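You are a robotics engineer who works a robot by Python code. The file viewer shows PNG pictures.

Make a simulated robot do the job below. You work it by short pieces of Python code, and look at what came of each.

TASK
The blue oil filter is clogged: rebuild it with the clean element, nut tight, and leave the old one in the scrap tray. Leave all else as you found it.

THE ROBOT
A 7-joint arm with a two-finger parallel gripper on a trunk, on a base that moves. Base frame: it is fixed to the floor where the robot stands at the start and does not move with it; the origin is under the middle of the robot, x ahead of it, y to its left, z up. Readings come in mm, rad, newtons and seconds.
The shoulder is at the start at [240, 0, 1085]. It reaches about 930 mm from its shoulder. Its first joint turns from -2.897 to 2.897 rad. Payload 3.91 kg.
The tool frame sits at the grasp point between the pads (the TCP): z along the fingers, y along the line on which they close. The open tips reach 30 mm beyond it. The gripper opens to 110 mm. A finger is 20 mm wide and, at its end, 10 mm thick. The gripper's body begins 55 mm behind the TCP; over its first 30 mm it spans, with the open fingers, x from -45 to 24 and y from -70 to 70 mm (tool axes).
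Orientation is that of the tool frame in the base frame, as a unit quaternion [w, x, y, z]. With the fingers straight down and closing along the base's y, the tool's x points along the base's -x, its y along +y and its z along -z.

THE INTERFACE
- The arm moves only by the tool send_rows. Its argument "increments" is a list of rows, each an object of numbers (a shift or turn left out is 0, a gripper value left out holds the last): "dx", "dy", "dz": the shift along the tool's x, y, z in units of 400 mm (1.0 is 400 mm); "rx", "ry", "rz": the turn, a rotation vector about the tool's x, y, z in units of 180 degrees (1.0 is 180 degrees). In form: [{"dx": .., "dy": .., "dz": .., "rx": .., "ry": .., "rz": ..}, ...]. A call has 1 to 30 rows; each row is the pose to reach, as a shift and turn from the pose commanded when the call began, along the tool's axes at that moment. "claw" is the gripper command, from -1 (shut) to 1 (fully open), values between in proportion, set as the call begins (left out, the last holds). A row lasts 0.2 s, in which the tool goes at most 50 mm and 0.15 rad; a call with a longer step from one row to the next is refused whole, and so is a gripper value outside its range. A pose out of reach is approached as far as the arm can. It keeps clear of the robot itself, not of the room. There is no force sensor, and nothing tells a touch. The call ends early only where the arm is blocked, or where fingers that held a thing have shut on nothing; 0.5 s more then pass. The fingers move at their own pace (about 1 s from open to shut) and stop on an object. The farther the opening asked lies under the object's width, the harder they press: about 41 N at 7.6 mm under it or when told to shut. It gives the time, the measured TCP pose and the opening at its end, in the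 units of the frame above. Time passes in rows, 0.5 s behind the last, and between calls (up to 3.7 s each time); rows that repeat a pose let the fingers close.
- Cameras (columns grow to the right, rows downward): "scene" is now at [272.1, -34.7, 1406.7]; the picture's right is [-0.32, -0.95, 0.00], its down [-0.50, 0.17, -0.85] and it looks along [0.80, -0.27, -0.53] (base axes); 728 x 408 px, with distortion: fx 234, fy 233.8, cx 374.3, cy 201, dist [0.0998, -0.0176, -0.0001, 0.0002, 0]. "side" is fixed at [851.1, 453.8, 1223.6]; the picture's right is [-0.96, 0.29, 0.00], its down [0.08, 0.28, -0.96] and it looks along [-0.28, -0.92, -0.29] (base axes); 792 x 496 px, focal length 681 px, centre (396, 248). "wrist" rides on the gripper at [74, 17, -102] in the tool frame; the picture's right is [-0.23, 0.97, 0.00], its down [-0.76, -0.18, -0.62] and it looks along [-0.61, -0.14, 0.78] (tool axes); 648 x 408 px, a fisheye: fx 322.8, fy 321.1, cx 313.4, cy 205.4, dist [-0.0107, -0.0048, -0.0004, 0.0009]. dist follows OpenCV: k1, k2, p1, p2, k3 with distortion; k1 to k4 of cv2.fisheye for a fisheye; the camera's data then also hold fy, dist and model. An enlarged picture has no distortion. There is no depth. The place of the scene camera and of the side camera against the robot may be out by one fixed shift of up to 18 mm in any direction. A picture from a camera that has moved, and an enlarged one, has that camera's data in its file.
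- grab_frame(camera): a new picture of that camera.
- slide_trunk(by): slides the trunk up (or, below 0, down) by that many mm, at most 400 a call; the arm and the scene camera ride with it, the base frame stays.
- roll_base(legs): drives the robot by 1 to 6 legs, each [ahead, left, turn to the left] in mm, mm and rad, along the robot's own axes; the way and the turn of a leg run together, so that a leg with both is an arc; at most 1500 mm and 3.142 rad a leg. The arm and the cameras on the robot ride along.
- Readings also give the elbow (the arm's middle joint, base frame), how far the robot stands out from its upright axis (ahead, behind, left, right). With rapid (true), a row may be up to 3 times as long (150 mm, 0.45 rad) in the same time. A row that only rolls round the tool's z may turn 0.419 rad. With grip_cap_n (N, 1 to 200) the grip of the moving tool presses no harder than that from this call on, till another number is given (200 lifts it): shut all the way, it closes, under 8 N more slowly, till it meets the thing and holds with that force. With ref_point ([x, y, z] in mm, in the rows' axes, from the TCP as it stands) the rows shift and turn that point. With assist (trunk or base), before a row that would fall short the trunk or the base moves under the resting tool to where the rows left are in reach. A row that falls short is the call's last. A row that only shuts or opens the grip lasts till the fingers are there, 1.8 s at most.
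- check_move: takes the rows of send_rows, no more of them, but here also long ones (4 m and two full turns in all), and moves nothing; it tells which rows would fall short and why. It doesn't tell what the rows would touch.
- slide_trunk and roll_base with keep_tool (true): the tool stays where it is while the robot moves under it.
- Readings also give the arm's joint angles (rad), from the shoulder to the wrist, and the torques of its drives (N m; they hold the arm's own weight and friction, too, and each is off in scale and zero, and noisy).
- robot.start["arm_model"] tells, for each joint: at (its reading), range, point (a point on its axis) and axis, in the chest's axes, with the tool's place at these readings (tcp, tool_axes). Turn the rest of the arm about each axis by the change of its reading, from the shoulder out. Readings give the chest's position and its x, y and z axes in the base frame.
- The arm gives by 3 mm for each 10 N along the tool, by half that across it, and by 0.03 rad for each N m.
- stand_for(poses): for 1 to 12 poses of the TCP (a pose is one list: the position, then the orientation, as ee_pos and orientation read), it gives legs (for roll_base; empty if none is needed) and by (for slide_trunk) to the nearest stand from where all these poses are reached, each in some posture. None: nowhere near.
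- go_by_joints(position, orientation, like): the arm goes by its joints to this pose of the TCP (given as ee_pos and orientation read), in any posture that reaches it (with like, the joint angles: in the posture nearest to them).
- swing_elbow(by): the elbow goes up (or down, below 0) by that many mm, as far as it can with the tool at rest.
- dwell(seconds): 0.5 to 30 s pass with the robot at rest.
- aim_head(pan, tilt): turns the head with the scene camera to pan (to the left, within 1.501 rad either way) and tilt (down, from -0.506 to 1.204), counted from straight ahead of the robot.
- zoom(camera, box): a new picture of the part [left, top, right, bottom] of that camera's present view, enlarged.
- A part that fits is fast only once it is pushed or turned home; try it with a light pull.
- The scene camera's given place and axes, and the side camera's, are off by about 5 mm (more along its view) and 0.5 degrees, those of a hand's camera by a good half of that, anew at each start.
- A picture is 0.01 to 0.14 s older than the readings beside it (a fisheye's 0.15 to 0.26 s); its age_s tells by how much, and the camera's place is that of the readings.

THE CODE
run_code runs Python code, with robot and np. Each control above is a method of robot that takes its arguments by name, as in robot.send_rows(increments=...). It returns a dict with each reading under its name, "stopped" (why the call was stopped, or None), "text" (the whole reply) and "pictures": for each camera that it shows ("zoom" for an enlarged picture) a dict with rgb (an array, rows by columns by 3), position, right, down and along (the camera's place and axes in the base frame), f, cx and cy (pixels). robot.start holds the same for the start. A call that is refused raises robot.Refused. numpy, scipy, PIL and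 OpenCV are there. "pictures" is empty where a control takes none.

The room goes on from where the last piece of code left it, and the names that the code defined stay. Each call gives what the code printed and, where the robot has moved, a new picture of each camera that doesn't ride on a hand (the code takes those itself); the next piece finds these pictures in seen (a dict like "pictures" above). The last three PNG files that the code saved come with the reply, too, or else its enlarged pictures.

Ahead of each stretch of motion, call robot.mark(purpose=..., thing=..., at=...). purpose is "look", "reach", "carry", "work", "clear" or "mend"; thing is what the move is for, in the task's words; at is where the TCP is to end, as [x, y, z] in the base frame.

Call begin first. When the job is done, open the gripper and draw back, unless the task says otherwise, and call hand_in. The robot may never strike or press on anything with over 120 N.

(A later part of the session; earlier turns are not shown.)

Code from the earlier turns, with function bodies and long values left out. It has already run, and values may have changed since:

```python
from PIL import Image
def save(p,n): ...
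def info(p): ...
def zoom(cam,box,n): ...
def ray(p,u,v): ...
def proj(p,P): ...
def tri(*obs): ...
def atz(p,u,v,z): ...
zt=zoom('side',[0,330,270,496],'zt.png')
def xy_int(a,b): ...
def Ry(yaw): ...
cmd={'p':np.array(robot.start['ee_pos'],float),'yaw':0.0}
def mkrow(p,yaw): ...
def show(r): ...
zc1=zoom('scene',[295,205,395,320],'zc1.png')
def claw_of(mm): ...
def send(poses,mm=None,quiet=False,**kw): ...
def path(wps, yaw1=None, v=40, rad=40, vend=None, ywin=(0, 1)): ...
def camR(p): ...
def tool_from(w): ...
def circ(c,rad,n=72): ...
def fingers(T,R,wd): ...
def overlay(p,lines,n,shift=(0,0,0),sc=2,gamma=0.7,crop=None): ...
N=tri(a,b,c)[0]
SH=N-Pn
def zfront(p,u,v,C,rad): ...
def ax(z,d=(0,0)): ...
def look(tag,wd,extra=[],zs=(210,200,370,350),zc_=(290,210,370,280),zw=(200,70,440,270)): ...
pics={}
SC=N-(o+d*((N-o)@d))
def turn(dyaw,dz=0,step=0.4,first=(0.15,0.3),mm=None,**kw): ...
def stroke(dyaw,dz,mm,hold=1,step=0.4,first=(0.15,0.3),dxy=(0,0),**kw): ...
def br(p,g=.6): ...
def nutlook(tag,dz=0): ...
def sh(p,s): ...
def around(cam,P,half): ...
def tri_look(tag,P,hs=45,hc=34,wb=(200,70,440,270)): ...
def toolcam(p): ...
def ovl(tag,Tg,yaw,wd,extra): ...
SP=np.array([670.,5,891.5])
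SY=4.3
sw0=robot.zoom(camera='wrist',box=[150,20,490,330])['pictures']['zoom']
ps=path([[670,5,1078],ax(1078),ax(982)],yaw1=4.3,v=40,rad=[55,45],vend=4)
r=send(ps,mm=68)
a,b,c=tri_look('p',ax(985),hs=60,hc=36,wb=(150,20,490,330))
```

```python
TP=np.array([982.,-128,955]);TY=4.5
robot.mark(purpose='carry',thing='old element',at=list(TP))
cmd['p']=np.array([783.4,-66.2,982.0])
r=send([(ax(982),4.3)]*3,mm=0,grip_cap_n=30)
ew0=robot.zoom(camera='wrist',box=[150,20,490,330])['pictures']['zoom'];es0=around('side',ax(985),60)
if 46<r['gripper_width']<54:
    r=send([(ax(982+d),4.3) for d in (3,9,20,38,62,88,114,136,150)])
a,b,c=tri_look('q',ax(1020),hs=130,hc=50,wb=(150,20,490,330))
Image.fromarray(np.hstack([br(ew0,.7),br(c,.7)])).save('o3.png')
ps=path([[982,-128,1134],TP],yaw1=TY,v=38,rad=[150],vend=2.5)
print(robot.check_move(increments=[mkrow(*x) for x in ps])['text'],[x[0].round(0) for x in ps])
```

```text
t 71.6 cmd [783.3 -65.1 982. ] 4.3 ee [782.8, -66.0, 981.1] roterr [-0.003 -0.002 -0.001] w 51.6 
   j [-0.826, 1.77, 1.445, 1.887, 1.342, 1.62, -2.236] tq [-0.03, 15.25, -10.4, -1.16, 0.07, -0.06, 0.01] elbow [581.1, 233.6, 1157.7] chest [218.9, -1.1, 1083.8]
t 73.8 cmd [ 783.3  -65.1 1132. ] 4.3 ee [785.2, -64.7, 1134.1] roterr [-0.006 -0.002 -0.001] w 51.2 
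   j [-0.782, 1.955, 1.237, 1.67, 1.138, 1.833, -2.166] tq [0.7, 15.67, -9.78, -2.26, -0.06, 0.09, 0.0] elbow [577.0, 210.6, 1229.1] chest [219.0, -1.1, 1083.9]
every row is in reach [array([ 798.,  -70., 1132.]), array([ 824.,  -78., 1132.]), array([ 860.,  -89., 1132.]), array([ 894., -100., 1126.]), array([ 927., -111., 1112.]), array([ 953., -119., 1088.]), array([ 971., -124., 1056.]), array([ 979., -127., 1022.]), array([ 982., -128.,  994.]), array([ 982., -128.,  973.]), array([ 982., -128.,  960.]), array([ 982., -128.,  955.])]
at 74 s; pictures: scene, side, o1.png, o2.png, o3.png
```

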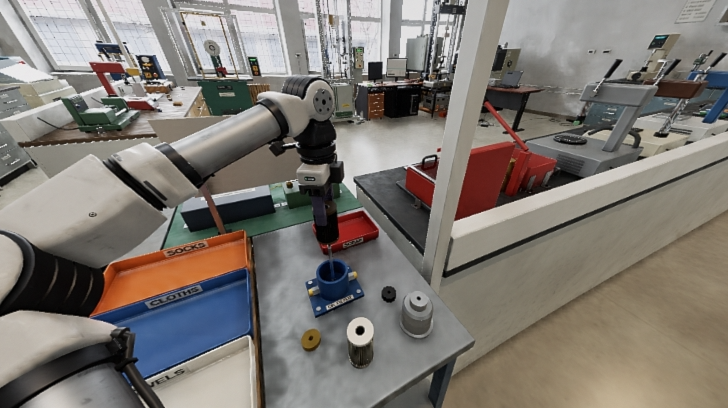

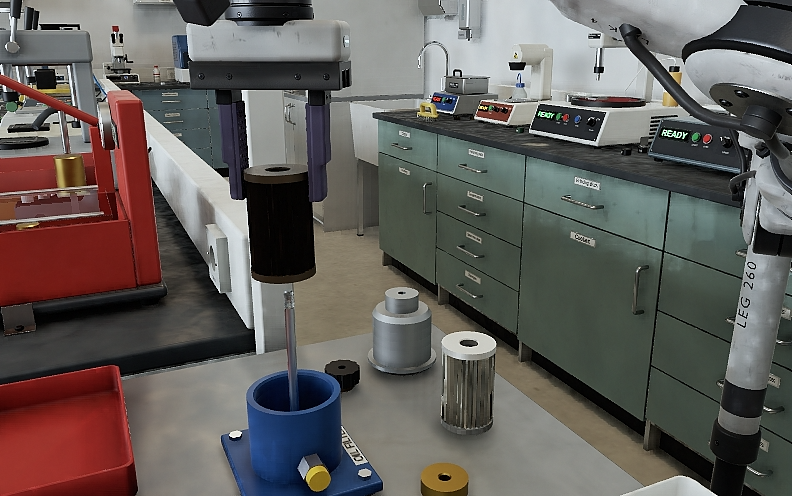

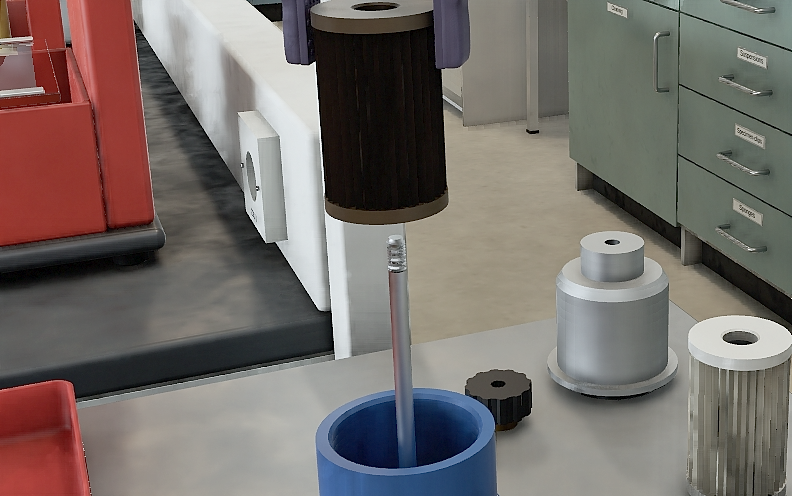

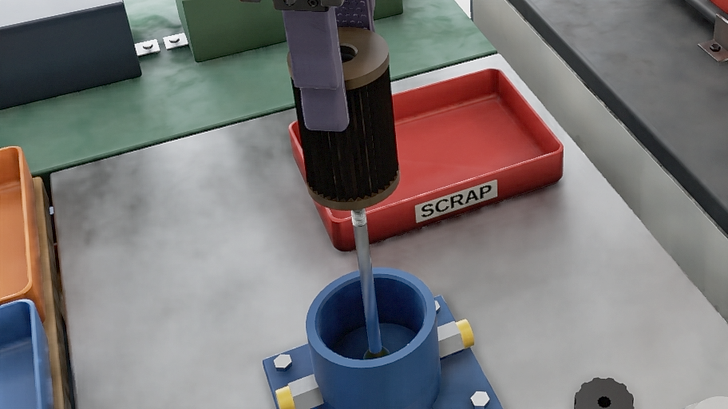

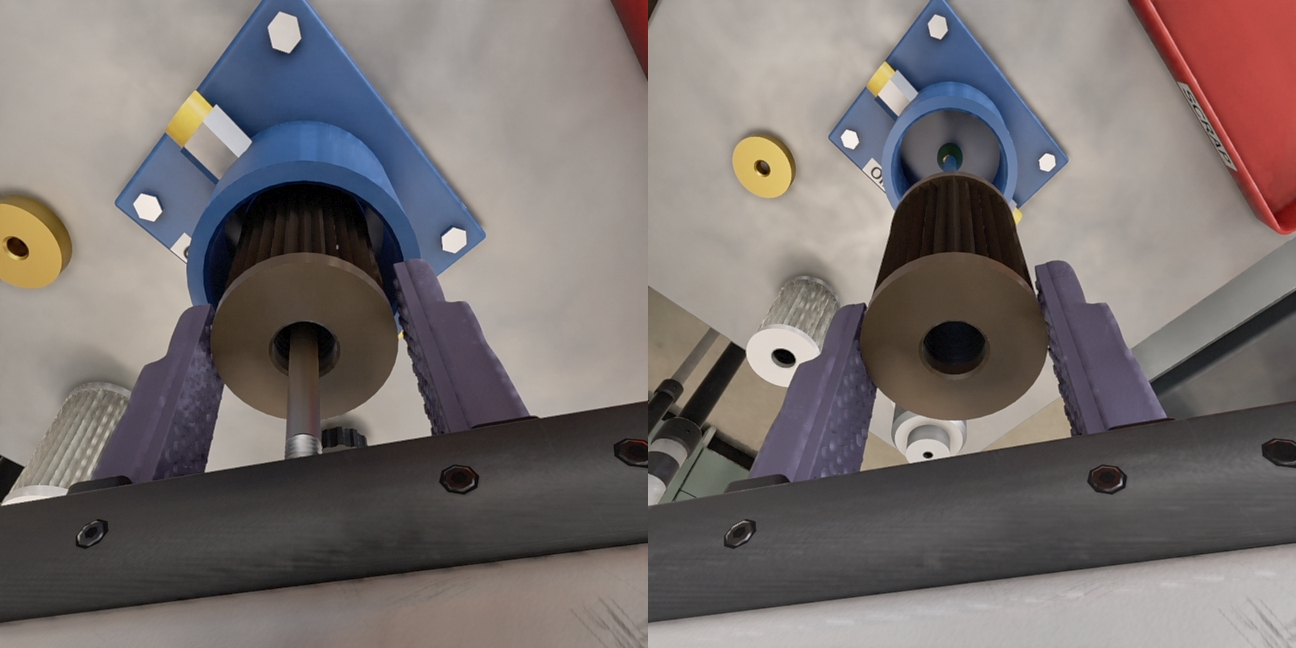

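```python
print('bottom',zfront(pics['q'][0],387,224,N,26))
cupw=robot.zoom(camera='wrist',box=[260,60,360,150])['pictures']['zoom']
r=send(ps)
a,b,c=tri_look('r',TP-[0,0,55],hs=75,hc=36,wb=(150,20,490,330))
Image.fromarray(np.hstack([br(cupw,.5),br(c,.7)])).save('o3.png')
```

```text
bottom 1040.0
t 76.5 cmd [ 982. -128.  955.] 4.5 ee [983.4, -127.1, 955.8] roterr [ 0.001 -0.002 -0.   ] w 51.2 
   j [-0.258, 1.723, 1.623, 0.894, 1.422, 1.625, -1.993] tq [-0.16, 23.48, -8.4, -1.04, 0.0, 0.06, 0.02] elbow [672.9, 58.9, 1135.1] chest [219.0, -1.1, 1083.9]
at 77 s; pictures: scene, side, o1.png, o2.png, o3.png
```

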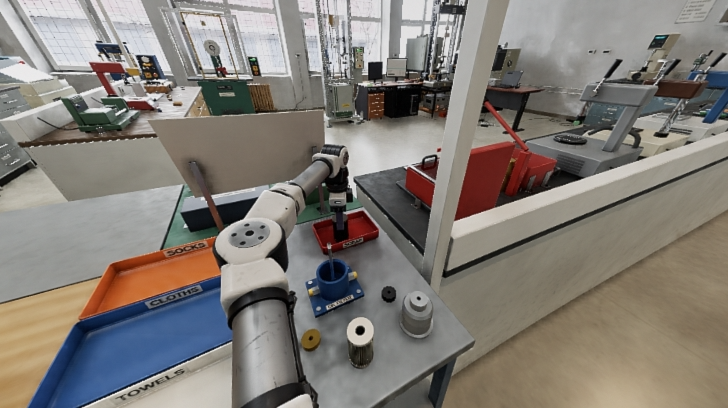

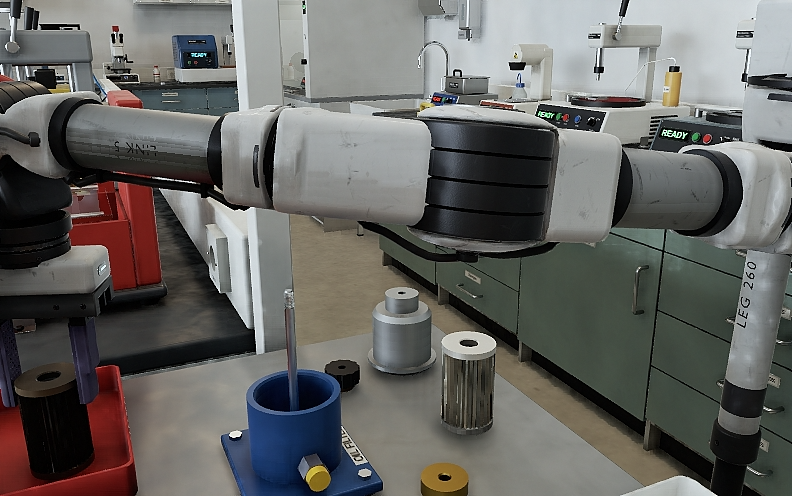

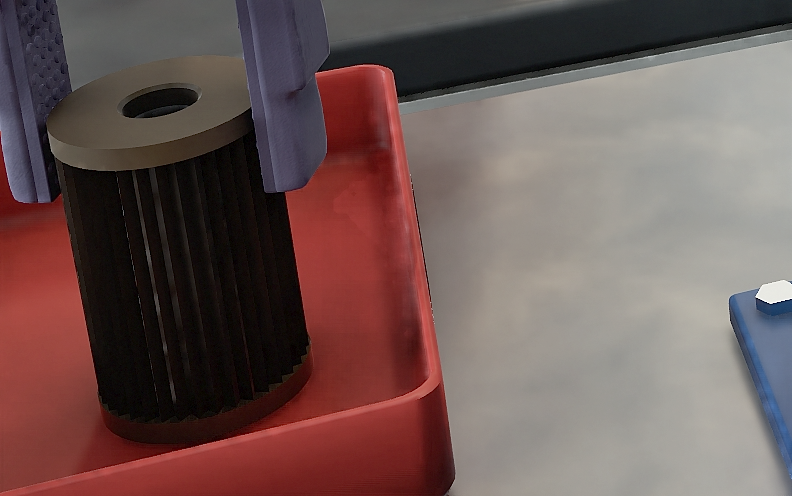

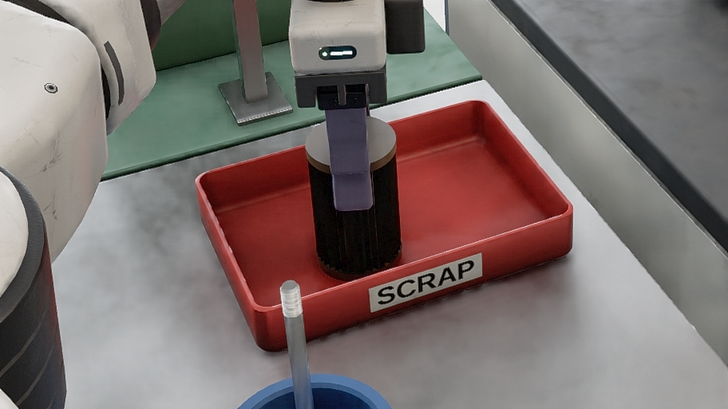

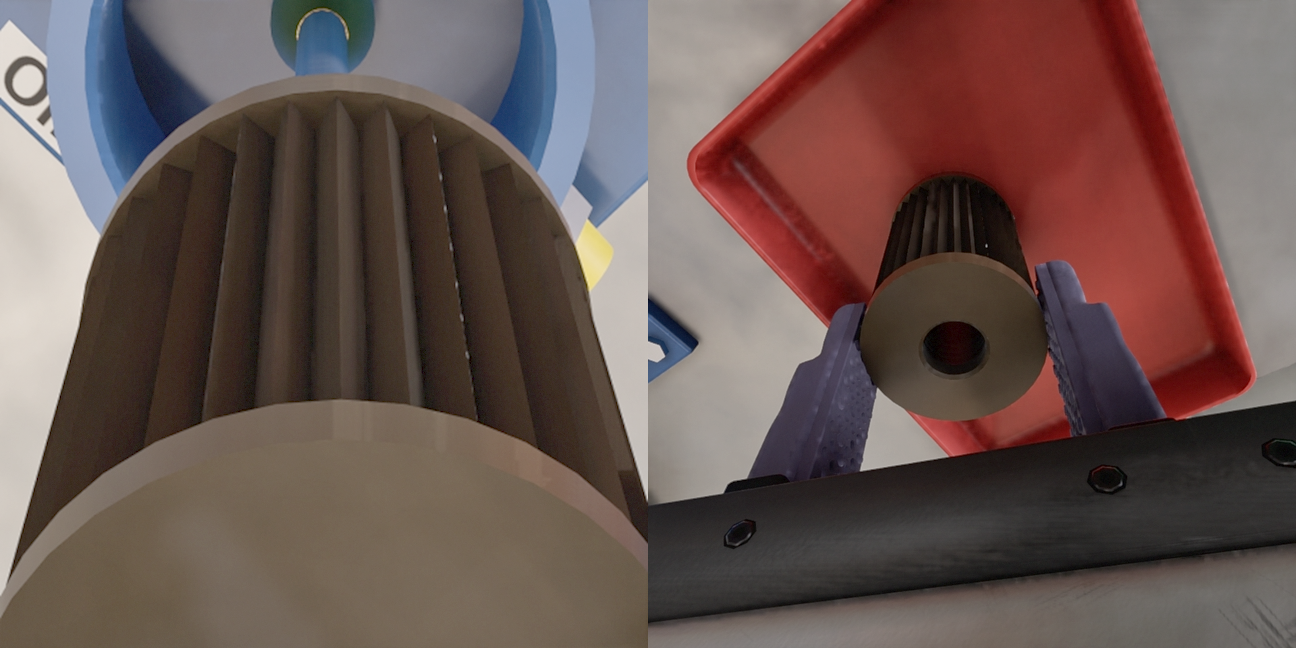

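```python
robot.mark(purpose='clear',thing='old element',at=list(TP))
r=send([(cmd['p'].copy(),cmd['yaw'])],mm=72)
EP=np.array([610.0,-91.0,951.5])
robot.mark(purpose='reach',thing='clean element',at=list(EP))
ps=path([[982,-128,1085],[610,-91,1085],EP],yaw1=4.3,v=44,rad=[90,85],vend=4,ywin=(0.2,0.8));print(len(ps))
r=send(ps,mm=72)
a,b,c=tri_look('s',EP-[0,0,30],hs=60,hc=40,wb=(150,20,490,330))
ovl('s',cmd['p'],4.3,72,[circ([610,-91,943.3],25.7),circ([610,-91,860],25.7)])
print(atz(toolcam(ew0),304,351,8.5))
```

```text
t 77.3 cmd [ 982. -128.  955.] 4.5 ee [983.5, -126.9, 955.9] roterr [ 0.001 -0.002 -0.   ] w 72.3 
   j [-0.258, 1.723, 1.623, 0.894, 1.422, 1.625, -1.991] tq [0.37, 22.74, -7.95, -0.87, 0.0, 0.04, 0.0] elbow [672.9, 58.9, 1135.1] chest [218.9, -1.1, 1083.9]
17
t 81.1 cmd [610.  -91.  951.5] 4.3 ee [607.7, -91.5, 952.3] roterr [ 0.003  0.002 -0.003] w 72.3 
   j [-0.949, 1.773, 1.389, 2.443, 1.3, 1.532, -2.662] tq [-0.49, 11.79, -8.01, -1.76, 0.08, 0.02, 0.04] elbow [549.6, 265.2, 1164.0] chest [218.9, -1.1, 1083.8]
[ 0.1 -1.3  8.5]
at 81 s; pictures: scene, side, o1.png, o2.png, o3.png
```

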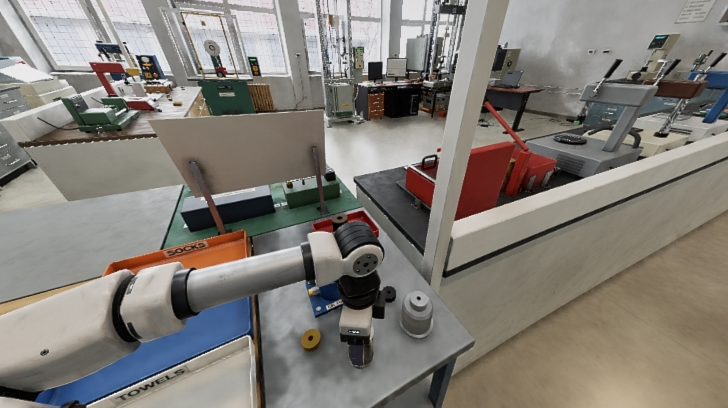

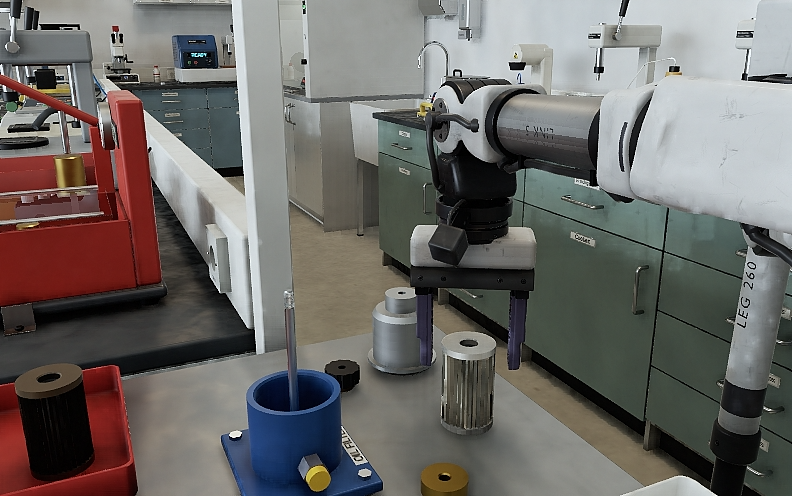

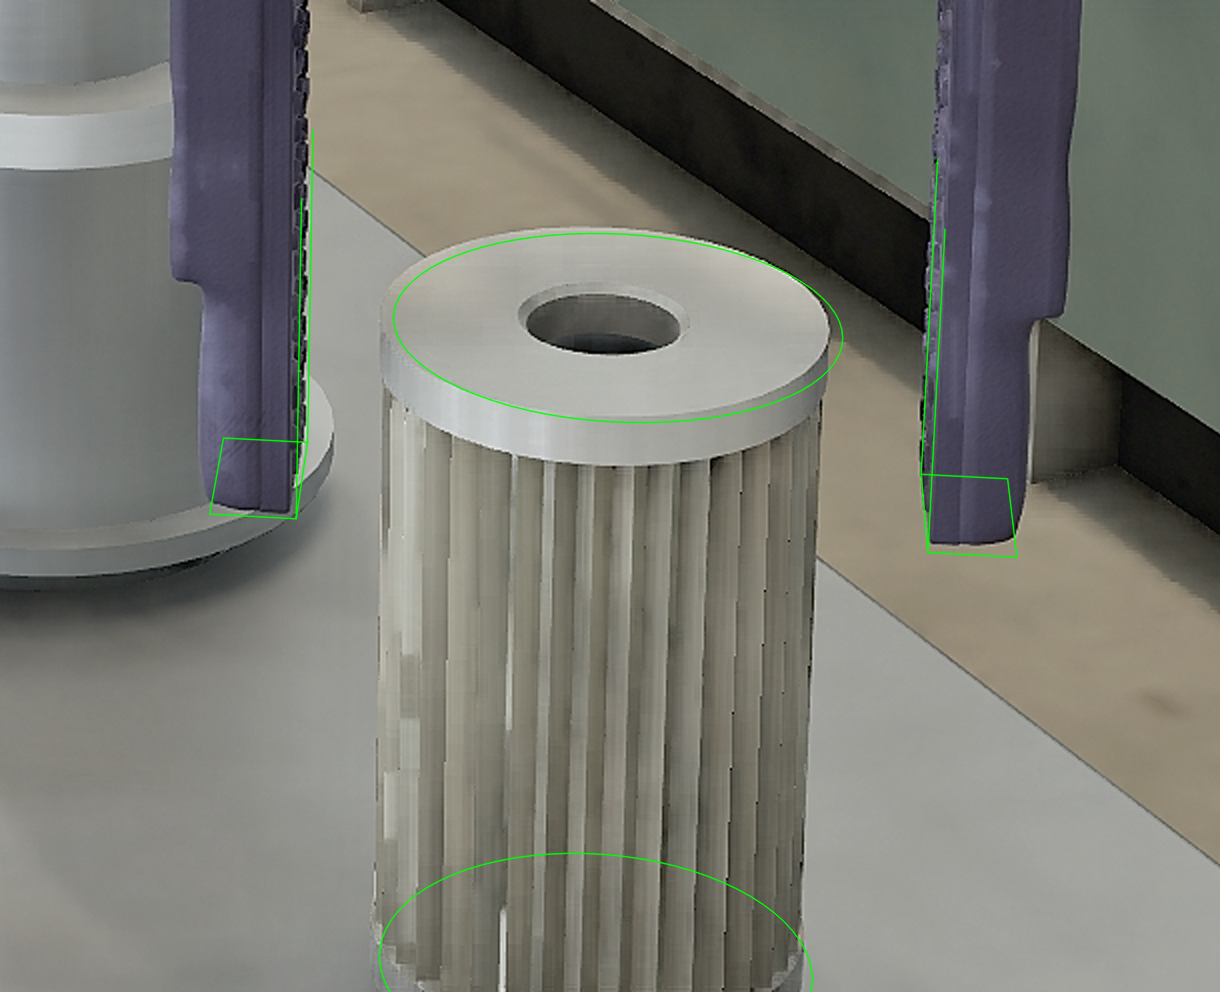

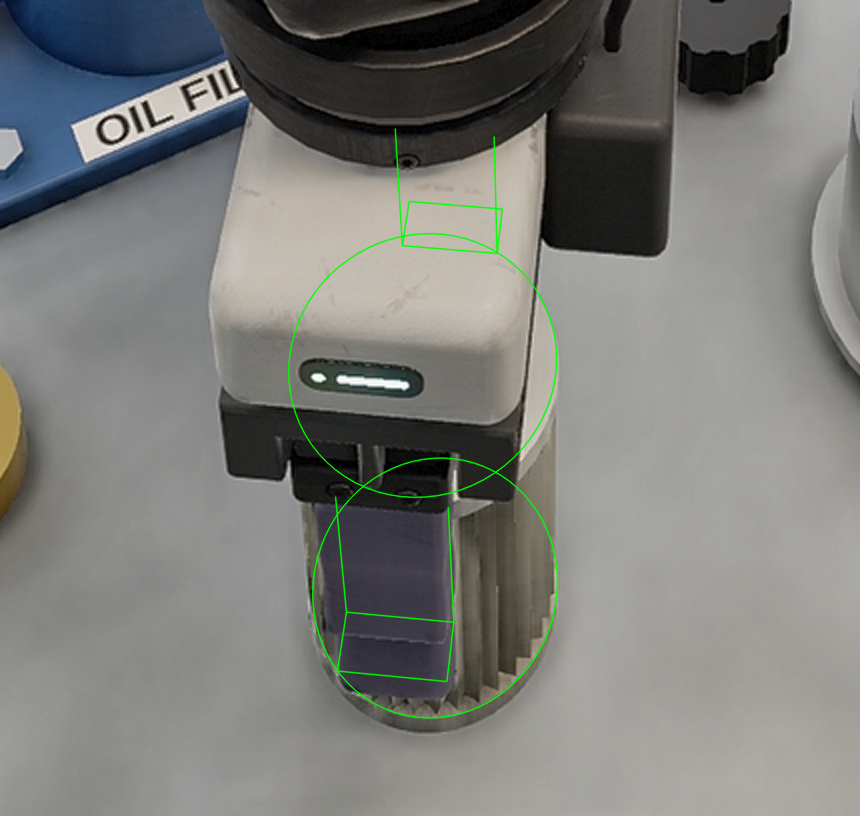

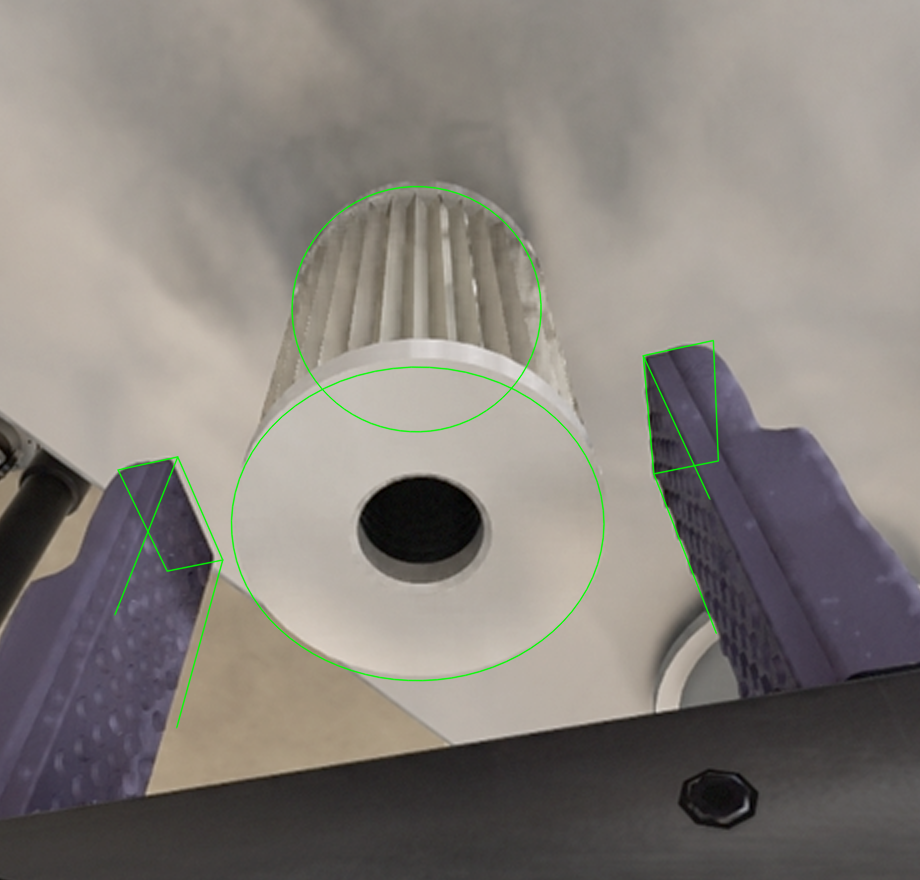

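```python
robot.mark(purpose='carry',thing='clean element',at=list(ax(982)))
E1=cmd['p']+[1.2,0.2,0]
r=send([(E1,4.3)]*3,mm=0,grip_cap_n=30)
nw0=robot.zoom(camera='wrist',box=[150,20,490,330])['pictures']['zoom']
if 46<r['gripper_width']<54:
    ps=path([[E1[0],E1[1],1142],ax(1142),ax(1127)],v=36,rad=[110,14],vend=4);print(len(ps))
    r=send(ps)
a,b,c=tri_look('t',ax(1062),hs=90,hc=40,wb=(150,20,490,330))
ovl('t',cmd['p'],4.3,51.5,[circ(cmd['p']-[0,0,8.5],25.7),circ(cmd['p']-[0,0,92],25.7),circ(ax(1025),3),circ(ax(933.7),40)])
```

```text
t 82.1 cmd [611.2 -90.8 951.5] 4.3 ee [611.4, -90.1, 952.4] roterr [ 0.003 -0.001 -0.001] w 49.9 
   j [-0.948, 1.773, 1.391, 2.436, 1.302, 1.532, -2.656] tq [-0.62, 11.59, -8.14, -1.55, 0.05, 0.06, 0.02] elbow [550.6, 267.0, 1160.2] chest [218.9, -1.1, 1083.8]
12
t 85.0 cmd [ 783.3  -65.1 1127. ] 4.3 ee [786.5, -66.2, 1129.3] roterr [ 0.003 -0.001 -0.001] w 49.8 
   j [-0.768, 1.916, 1.218, 1.677, 1.175, 1.864, -2.187] tq [0.7, 15.34, -10.02, -1.93, -0.08, -0.03, -0.05] elbow [580.0, 207.7, 1217.9] chest [219.0, -1.1, 1084.4]
at 85 s; pictures: scene, side, o1.png, o2.png, o3.png
```

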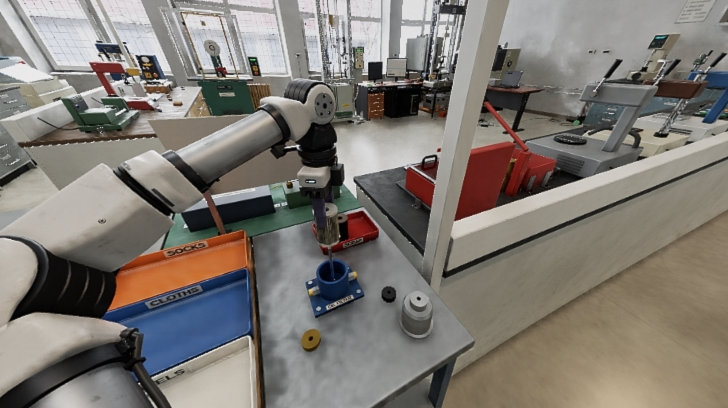

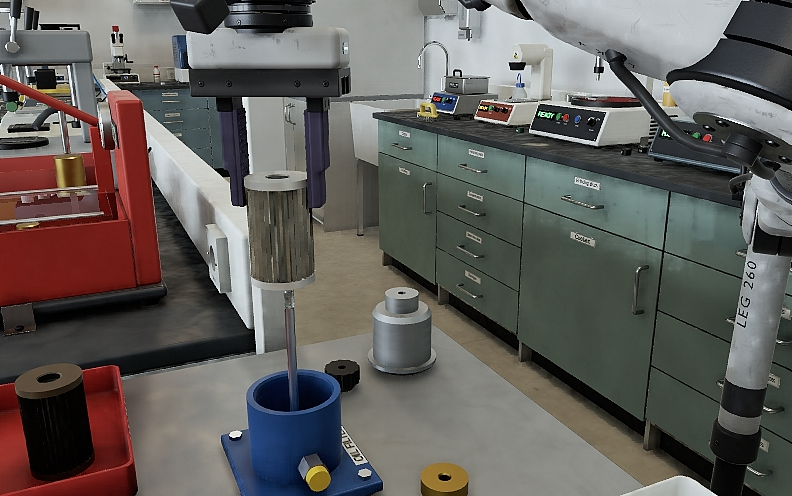

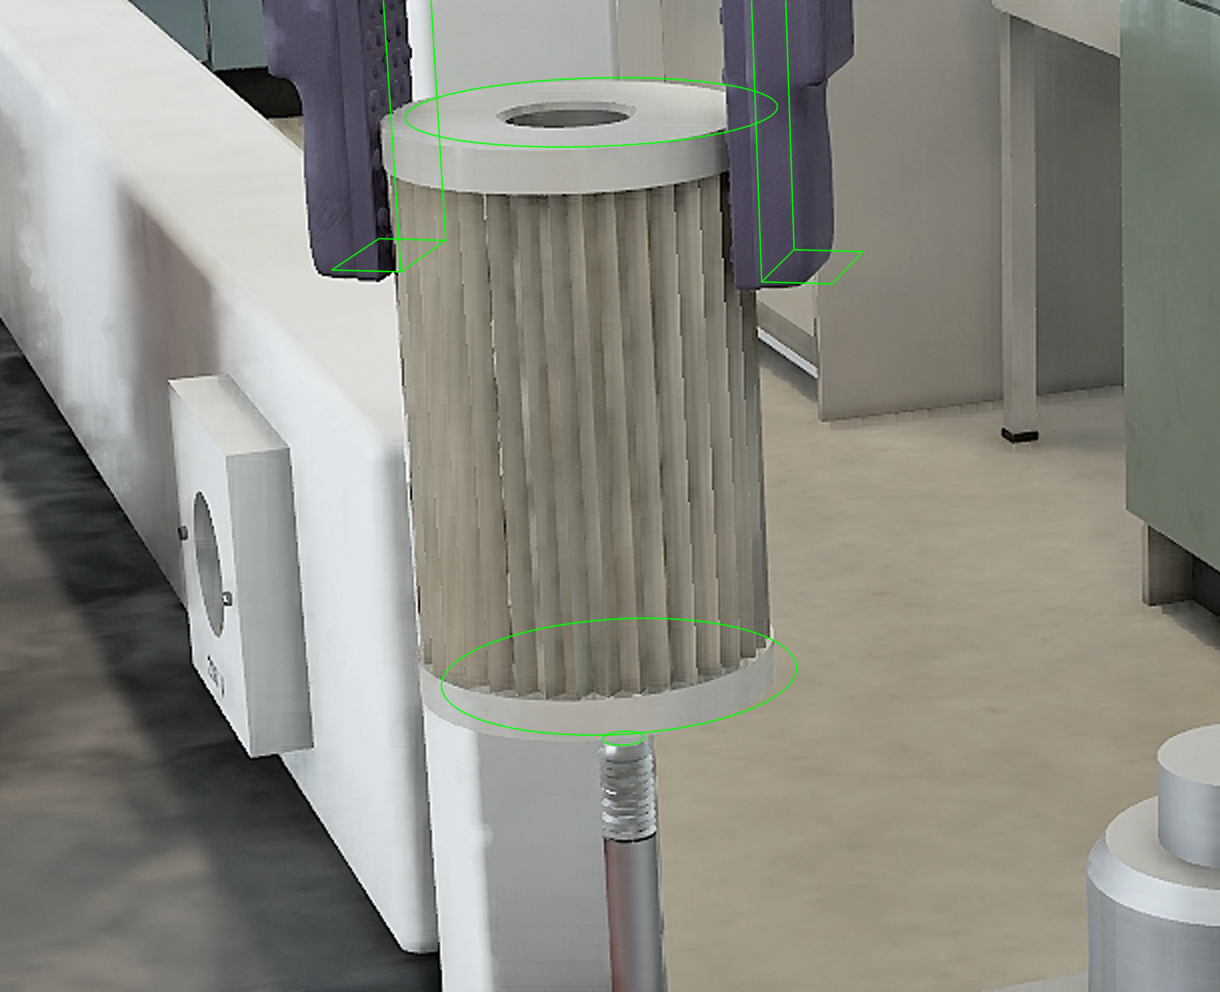

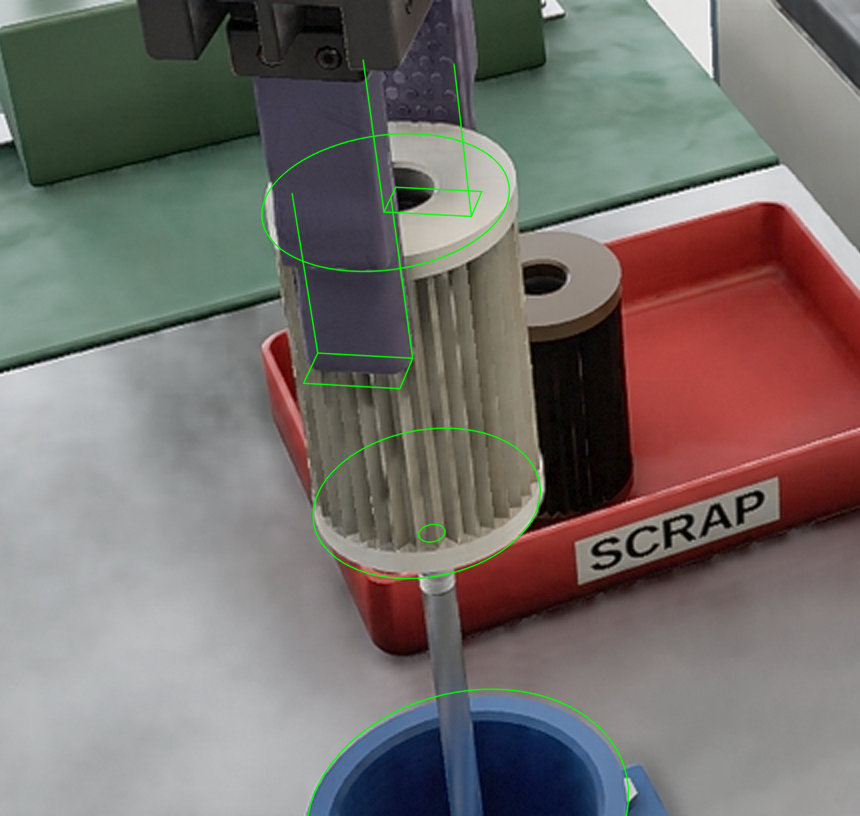

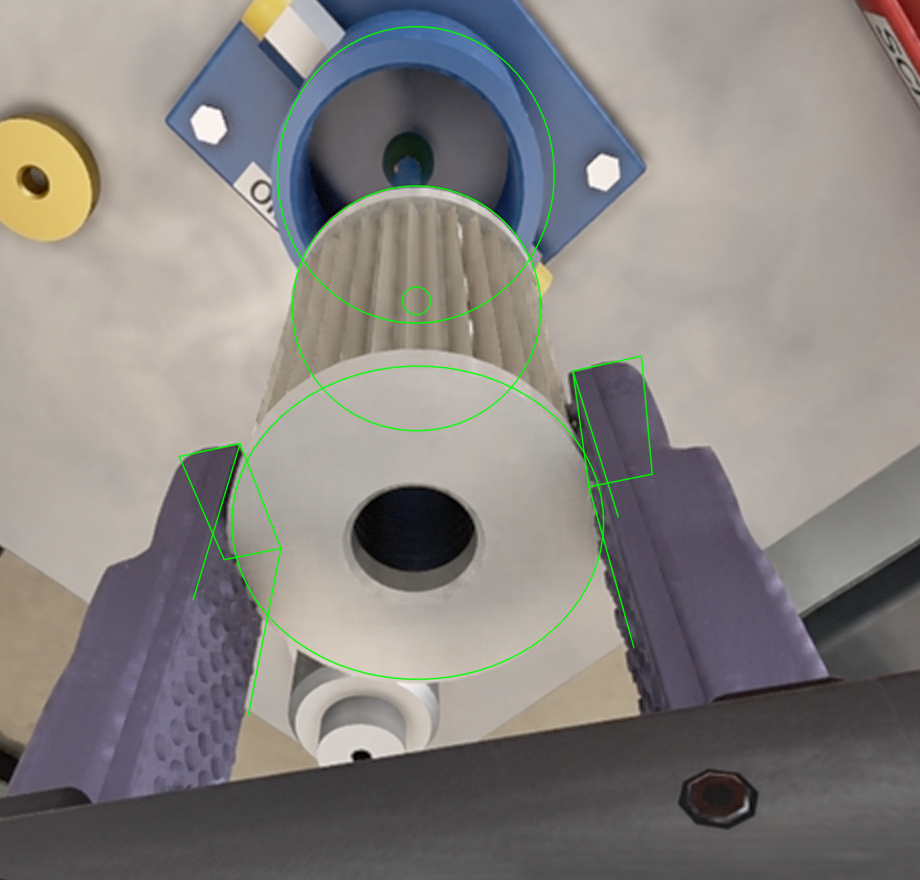

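```python
cupw=robot.zoom(camera='wrist',box=[275,20,355,90])['pictures']['zoom']
cmd['p']=np.array([784.8,-65.5,1127.0])
r=send([(ax(z),4.3) for z in (1125,1120,1112,1098,1076,1052,1030,1015,1007)])
a,b,c=tri_look('u',ax(985),hs=70,hc=36,wb=(150,20,490,330))
ovl('u',cmd['p'],4.3,51.5,[circ(cmd['p']-[0,0,8.5],25.7),circ(ax(1025),3),circ(ax(933.7),40)])
Image.fromarray(np.hstack([br(cupw,.5),br(c,.7)])).save('o3.png')
```

```text
t 87.1 cmd [ 783.3  -65.1 1007. ] 4.3 ee [780.8, -64.1, 1006.8] roterr [ 0.003 -0.001 -0.001] w 49.8 
   j [-0.819, 1.759, 1.377, 1.874, 1.332, 1.698, -2.244] tq [-0.13, 15.38, -11.1, -1.37, -0.05, 0.03, 0.0] elbow [584.4, 234.5, 1161.2] chest [218.3, 0.8, 1085.4]
at 87 s; pictures: scene, side, o1.png, o2.png, o3.png
```

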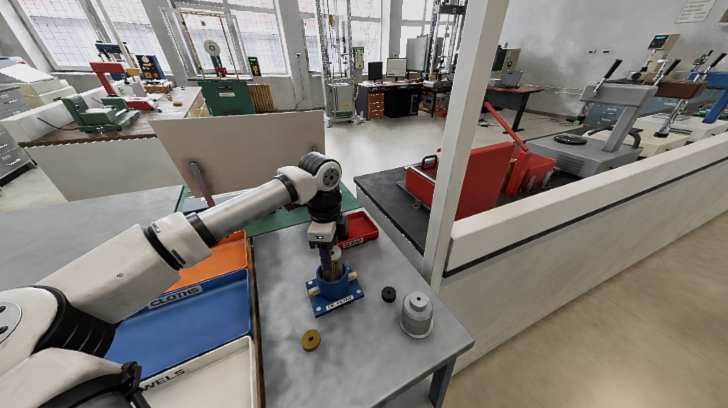

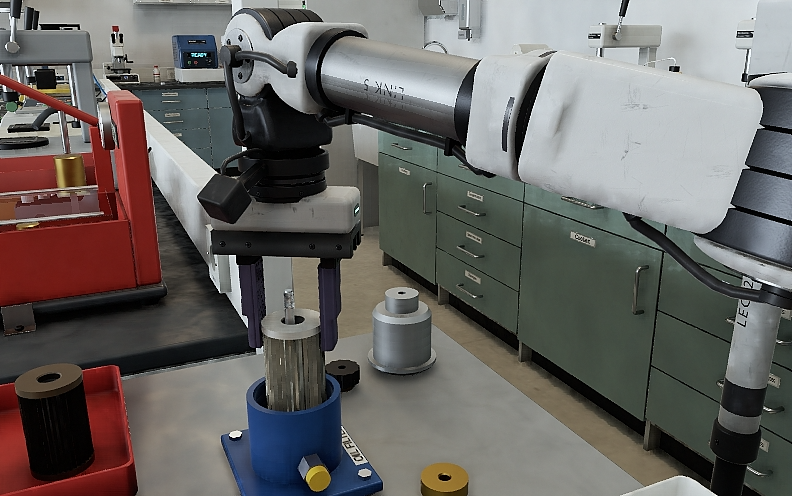

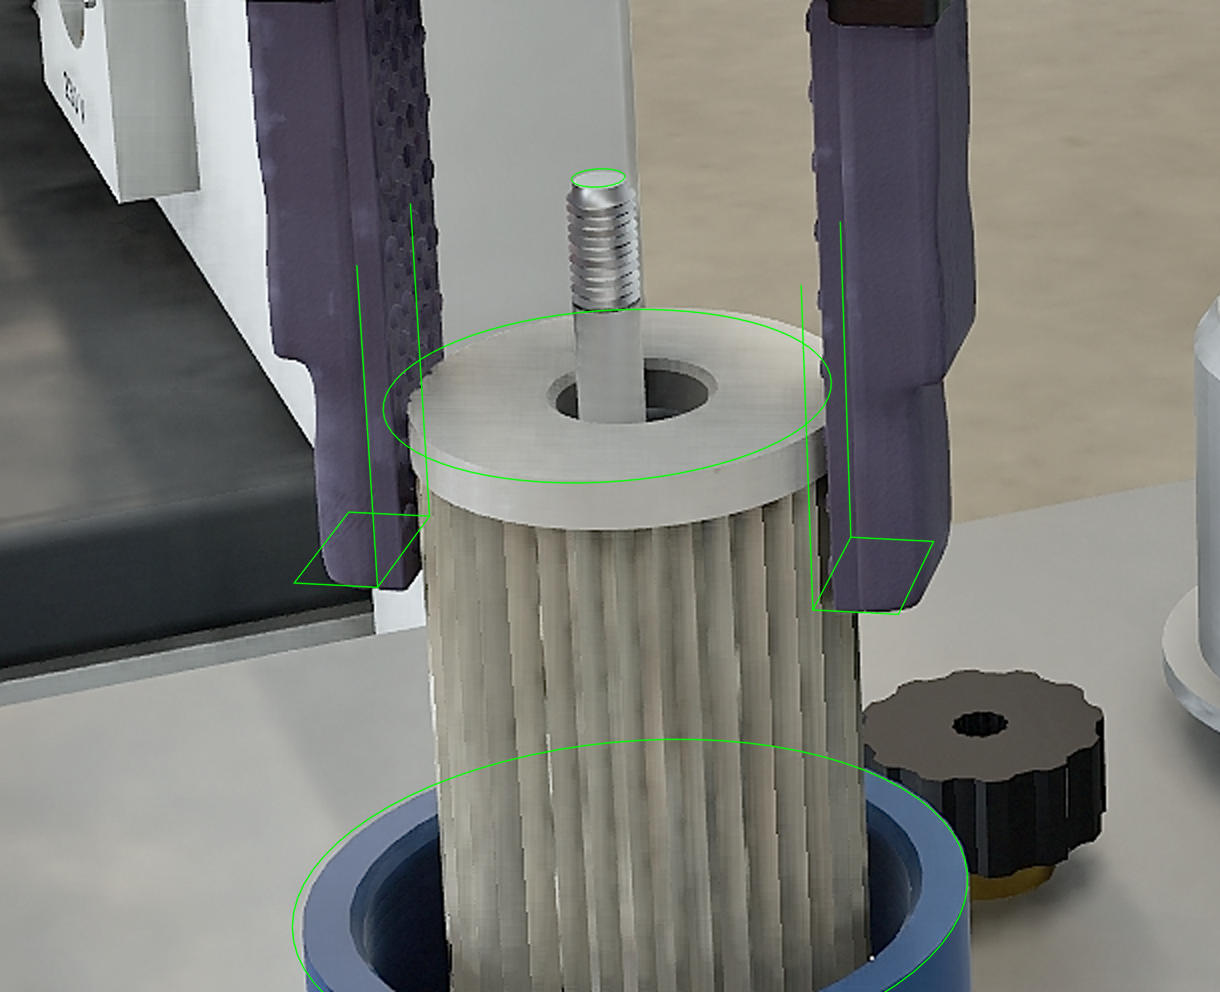

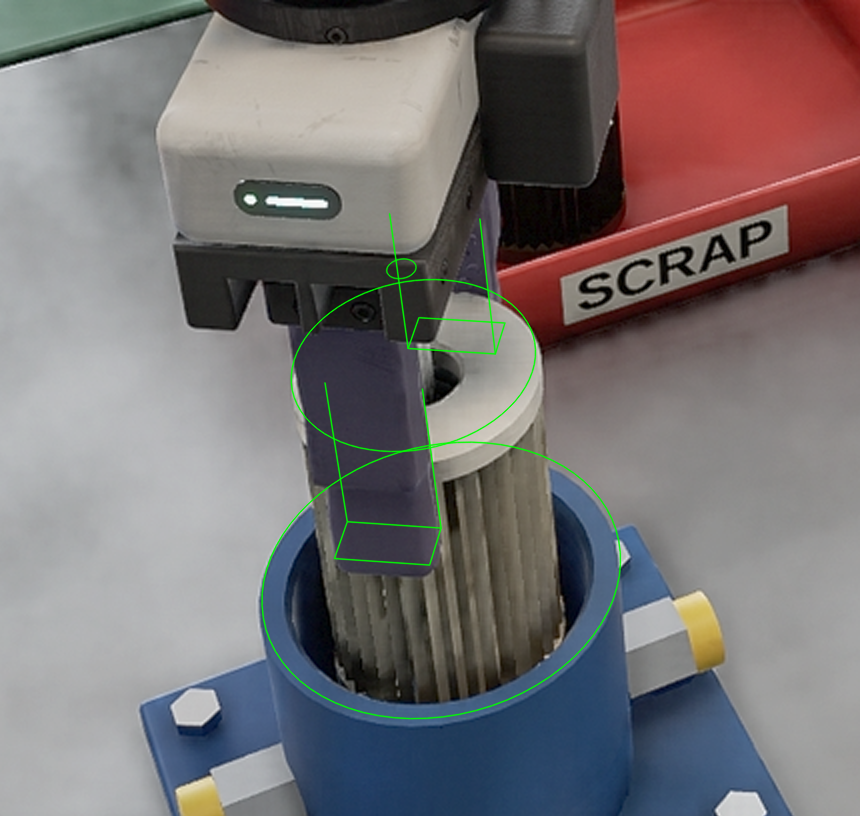

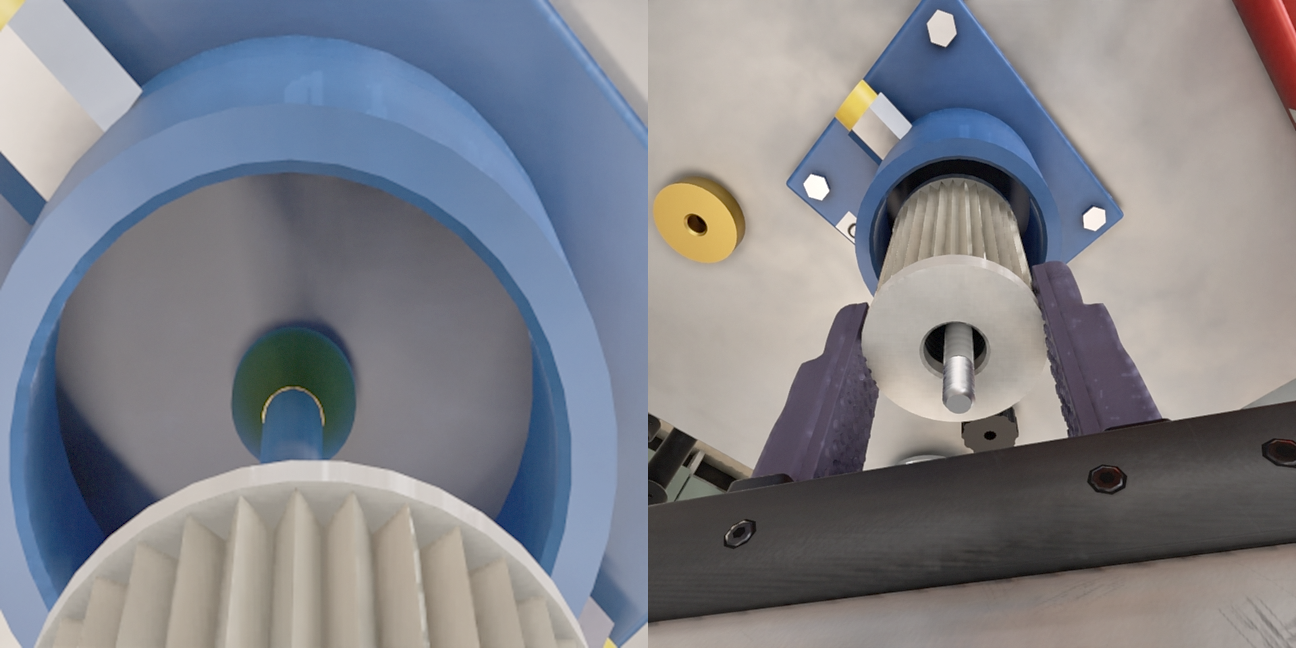

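```python
cmd['p']=np.array([781.5,-65.3,1007.0])
r=send([(ax(z),4.3) for z in (1003,997,991,986,982.5,980.5)])
a,b,c=tri_look('v',ax(985),hs=60,hc=36,wb=(150,20,490,330))
ovl('v',cmd['p'],4.3,51.5,[circ(ax(973.3),25.5),circ(ax(1025),3)])
```

```text
t 88.6 cmd [783.3 -65.1 980.5] 4.3 ee [783.7, -64.0, 981.6] roterr [ 0.002  0.001 -0.001] w 49.8 
   j [-0.82, 1.73, 1.421, 1.887, 1.372, 1.663, -2.244] tq [-0.14, 15.6, -10.57, -0.94, 0.01, 0.1, -0.05] elbow [584.0, 235.9, 1146.4] chest [218.3, 0.8, 1085.4]
at 89 s; pictures: scene, side, o1.png, o2.png, o3.png
```

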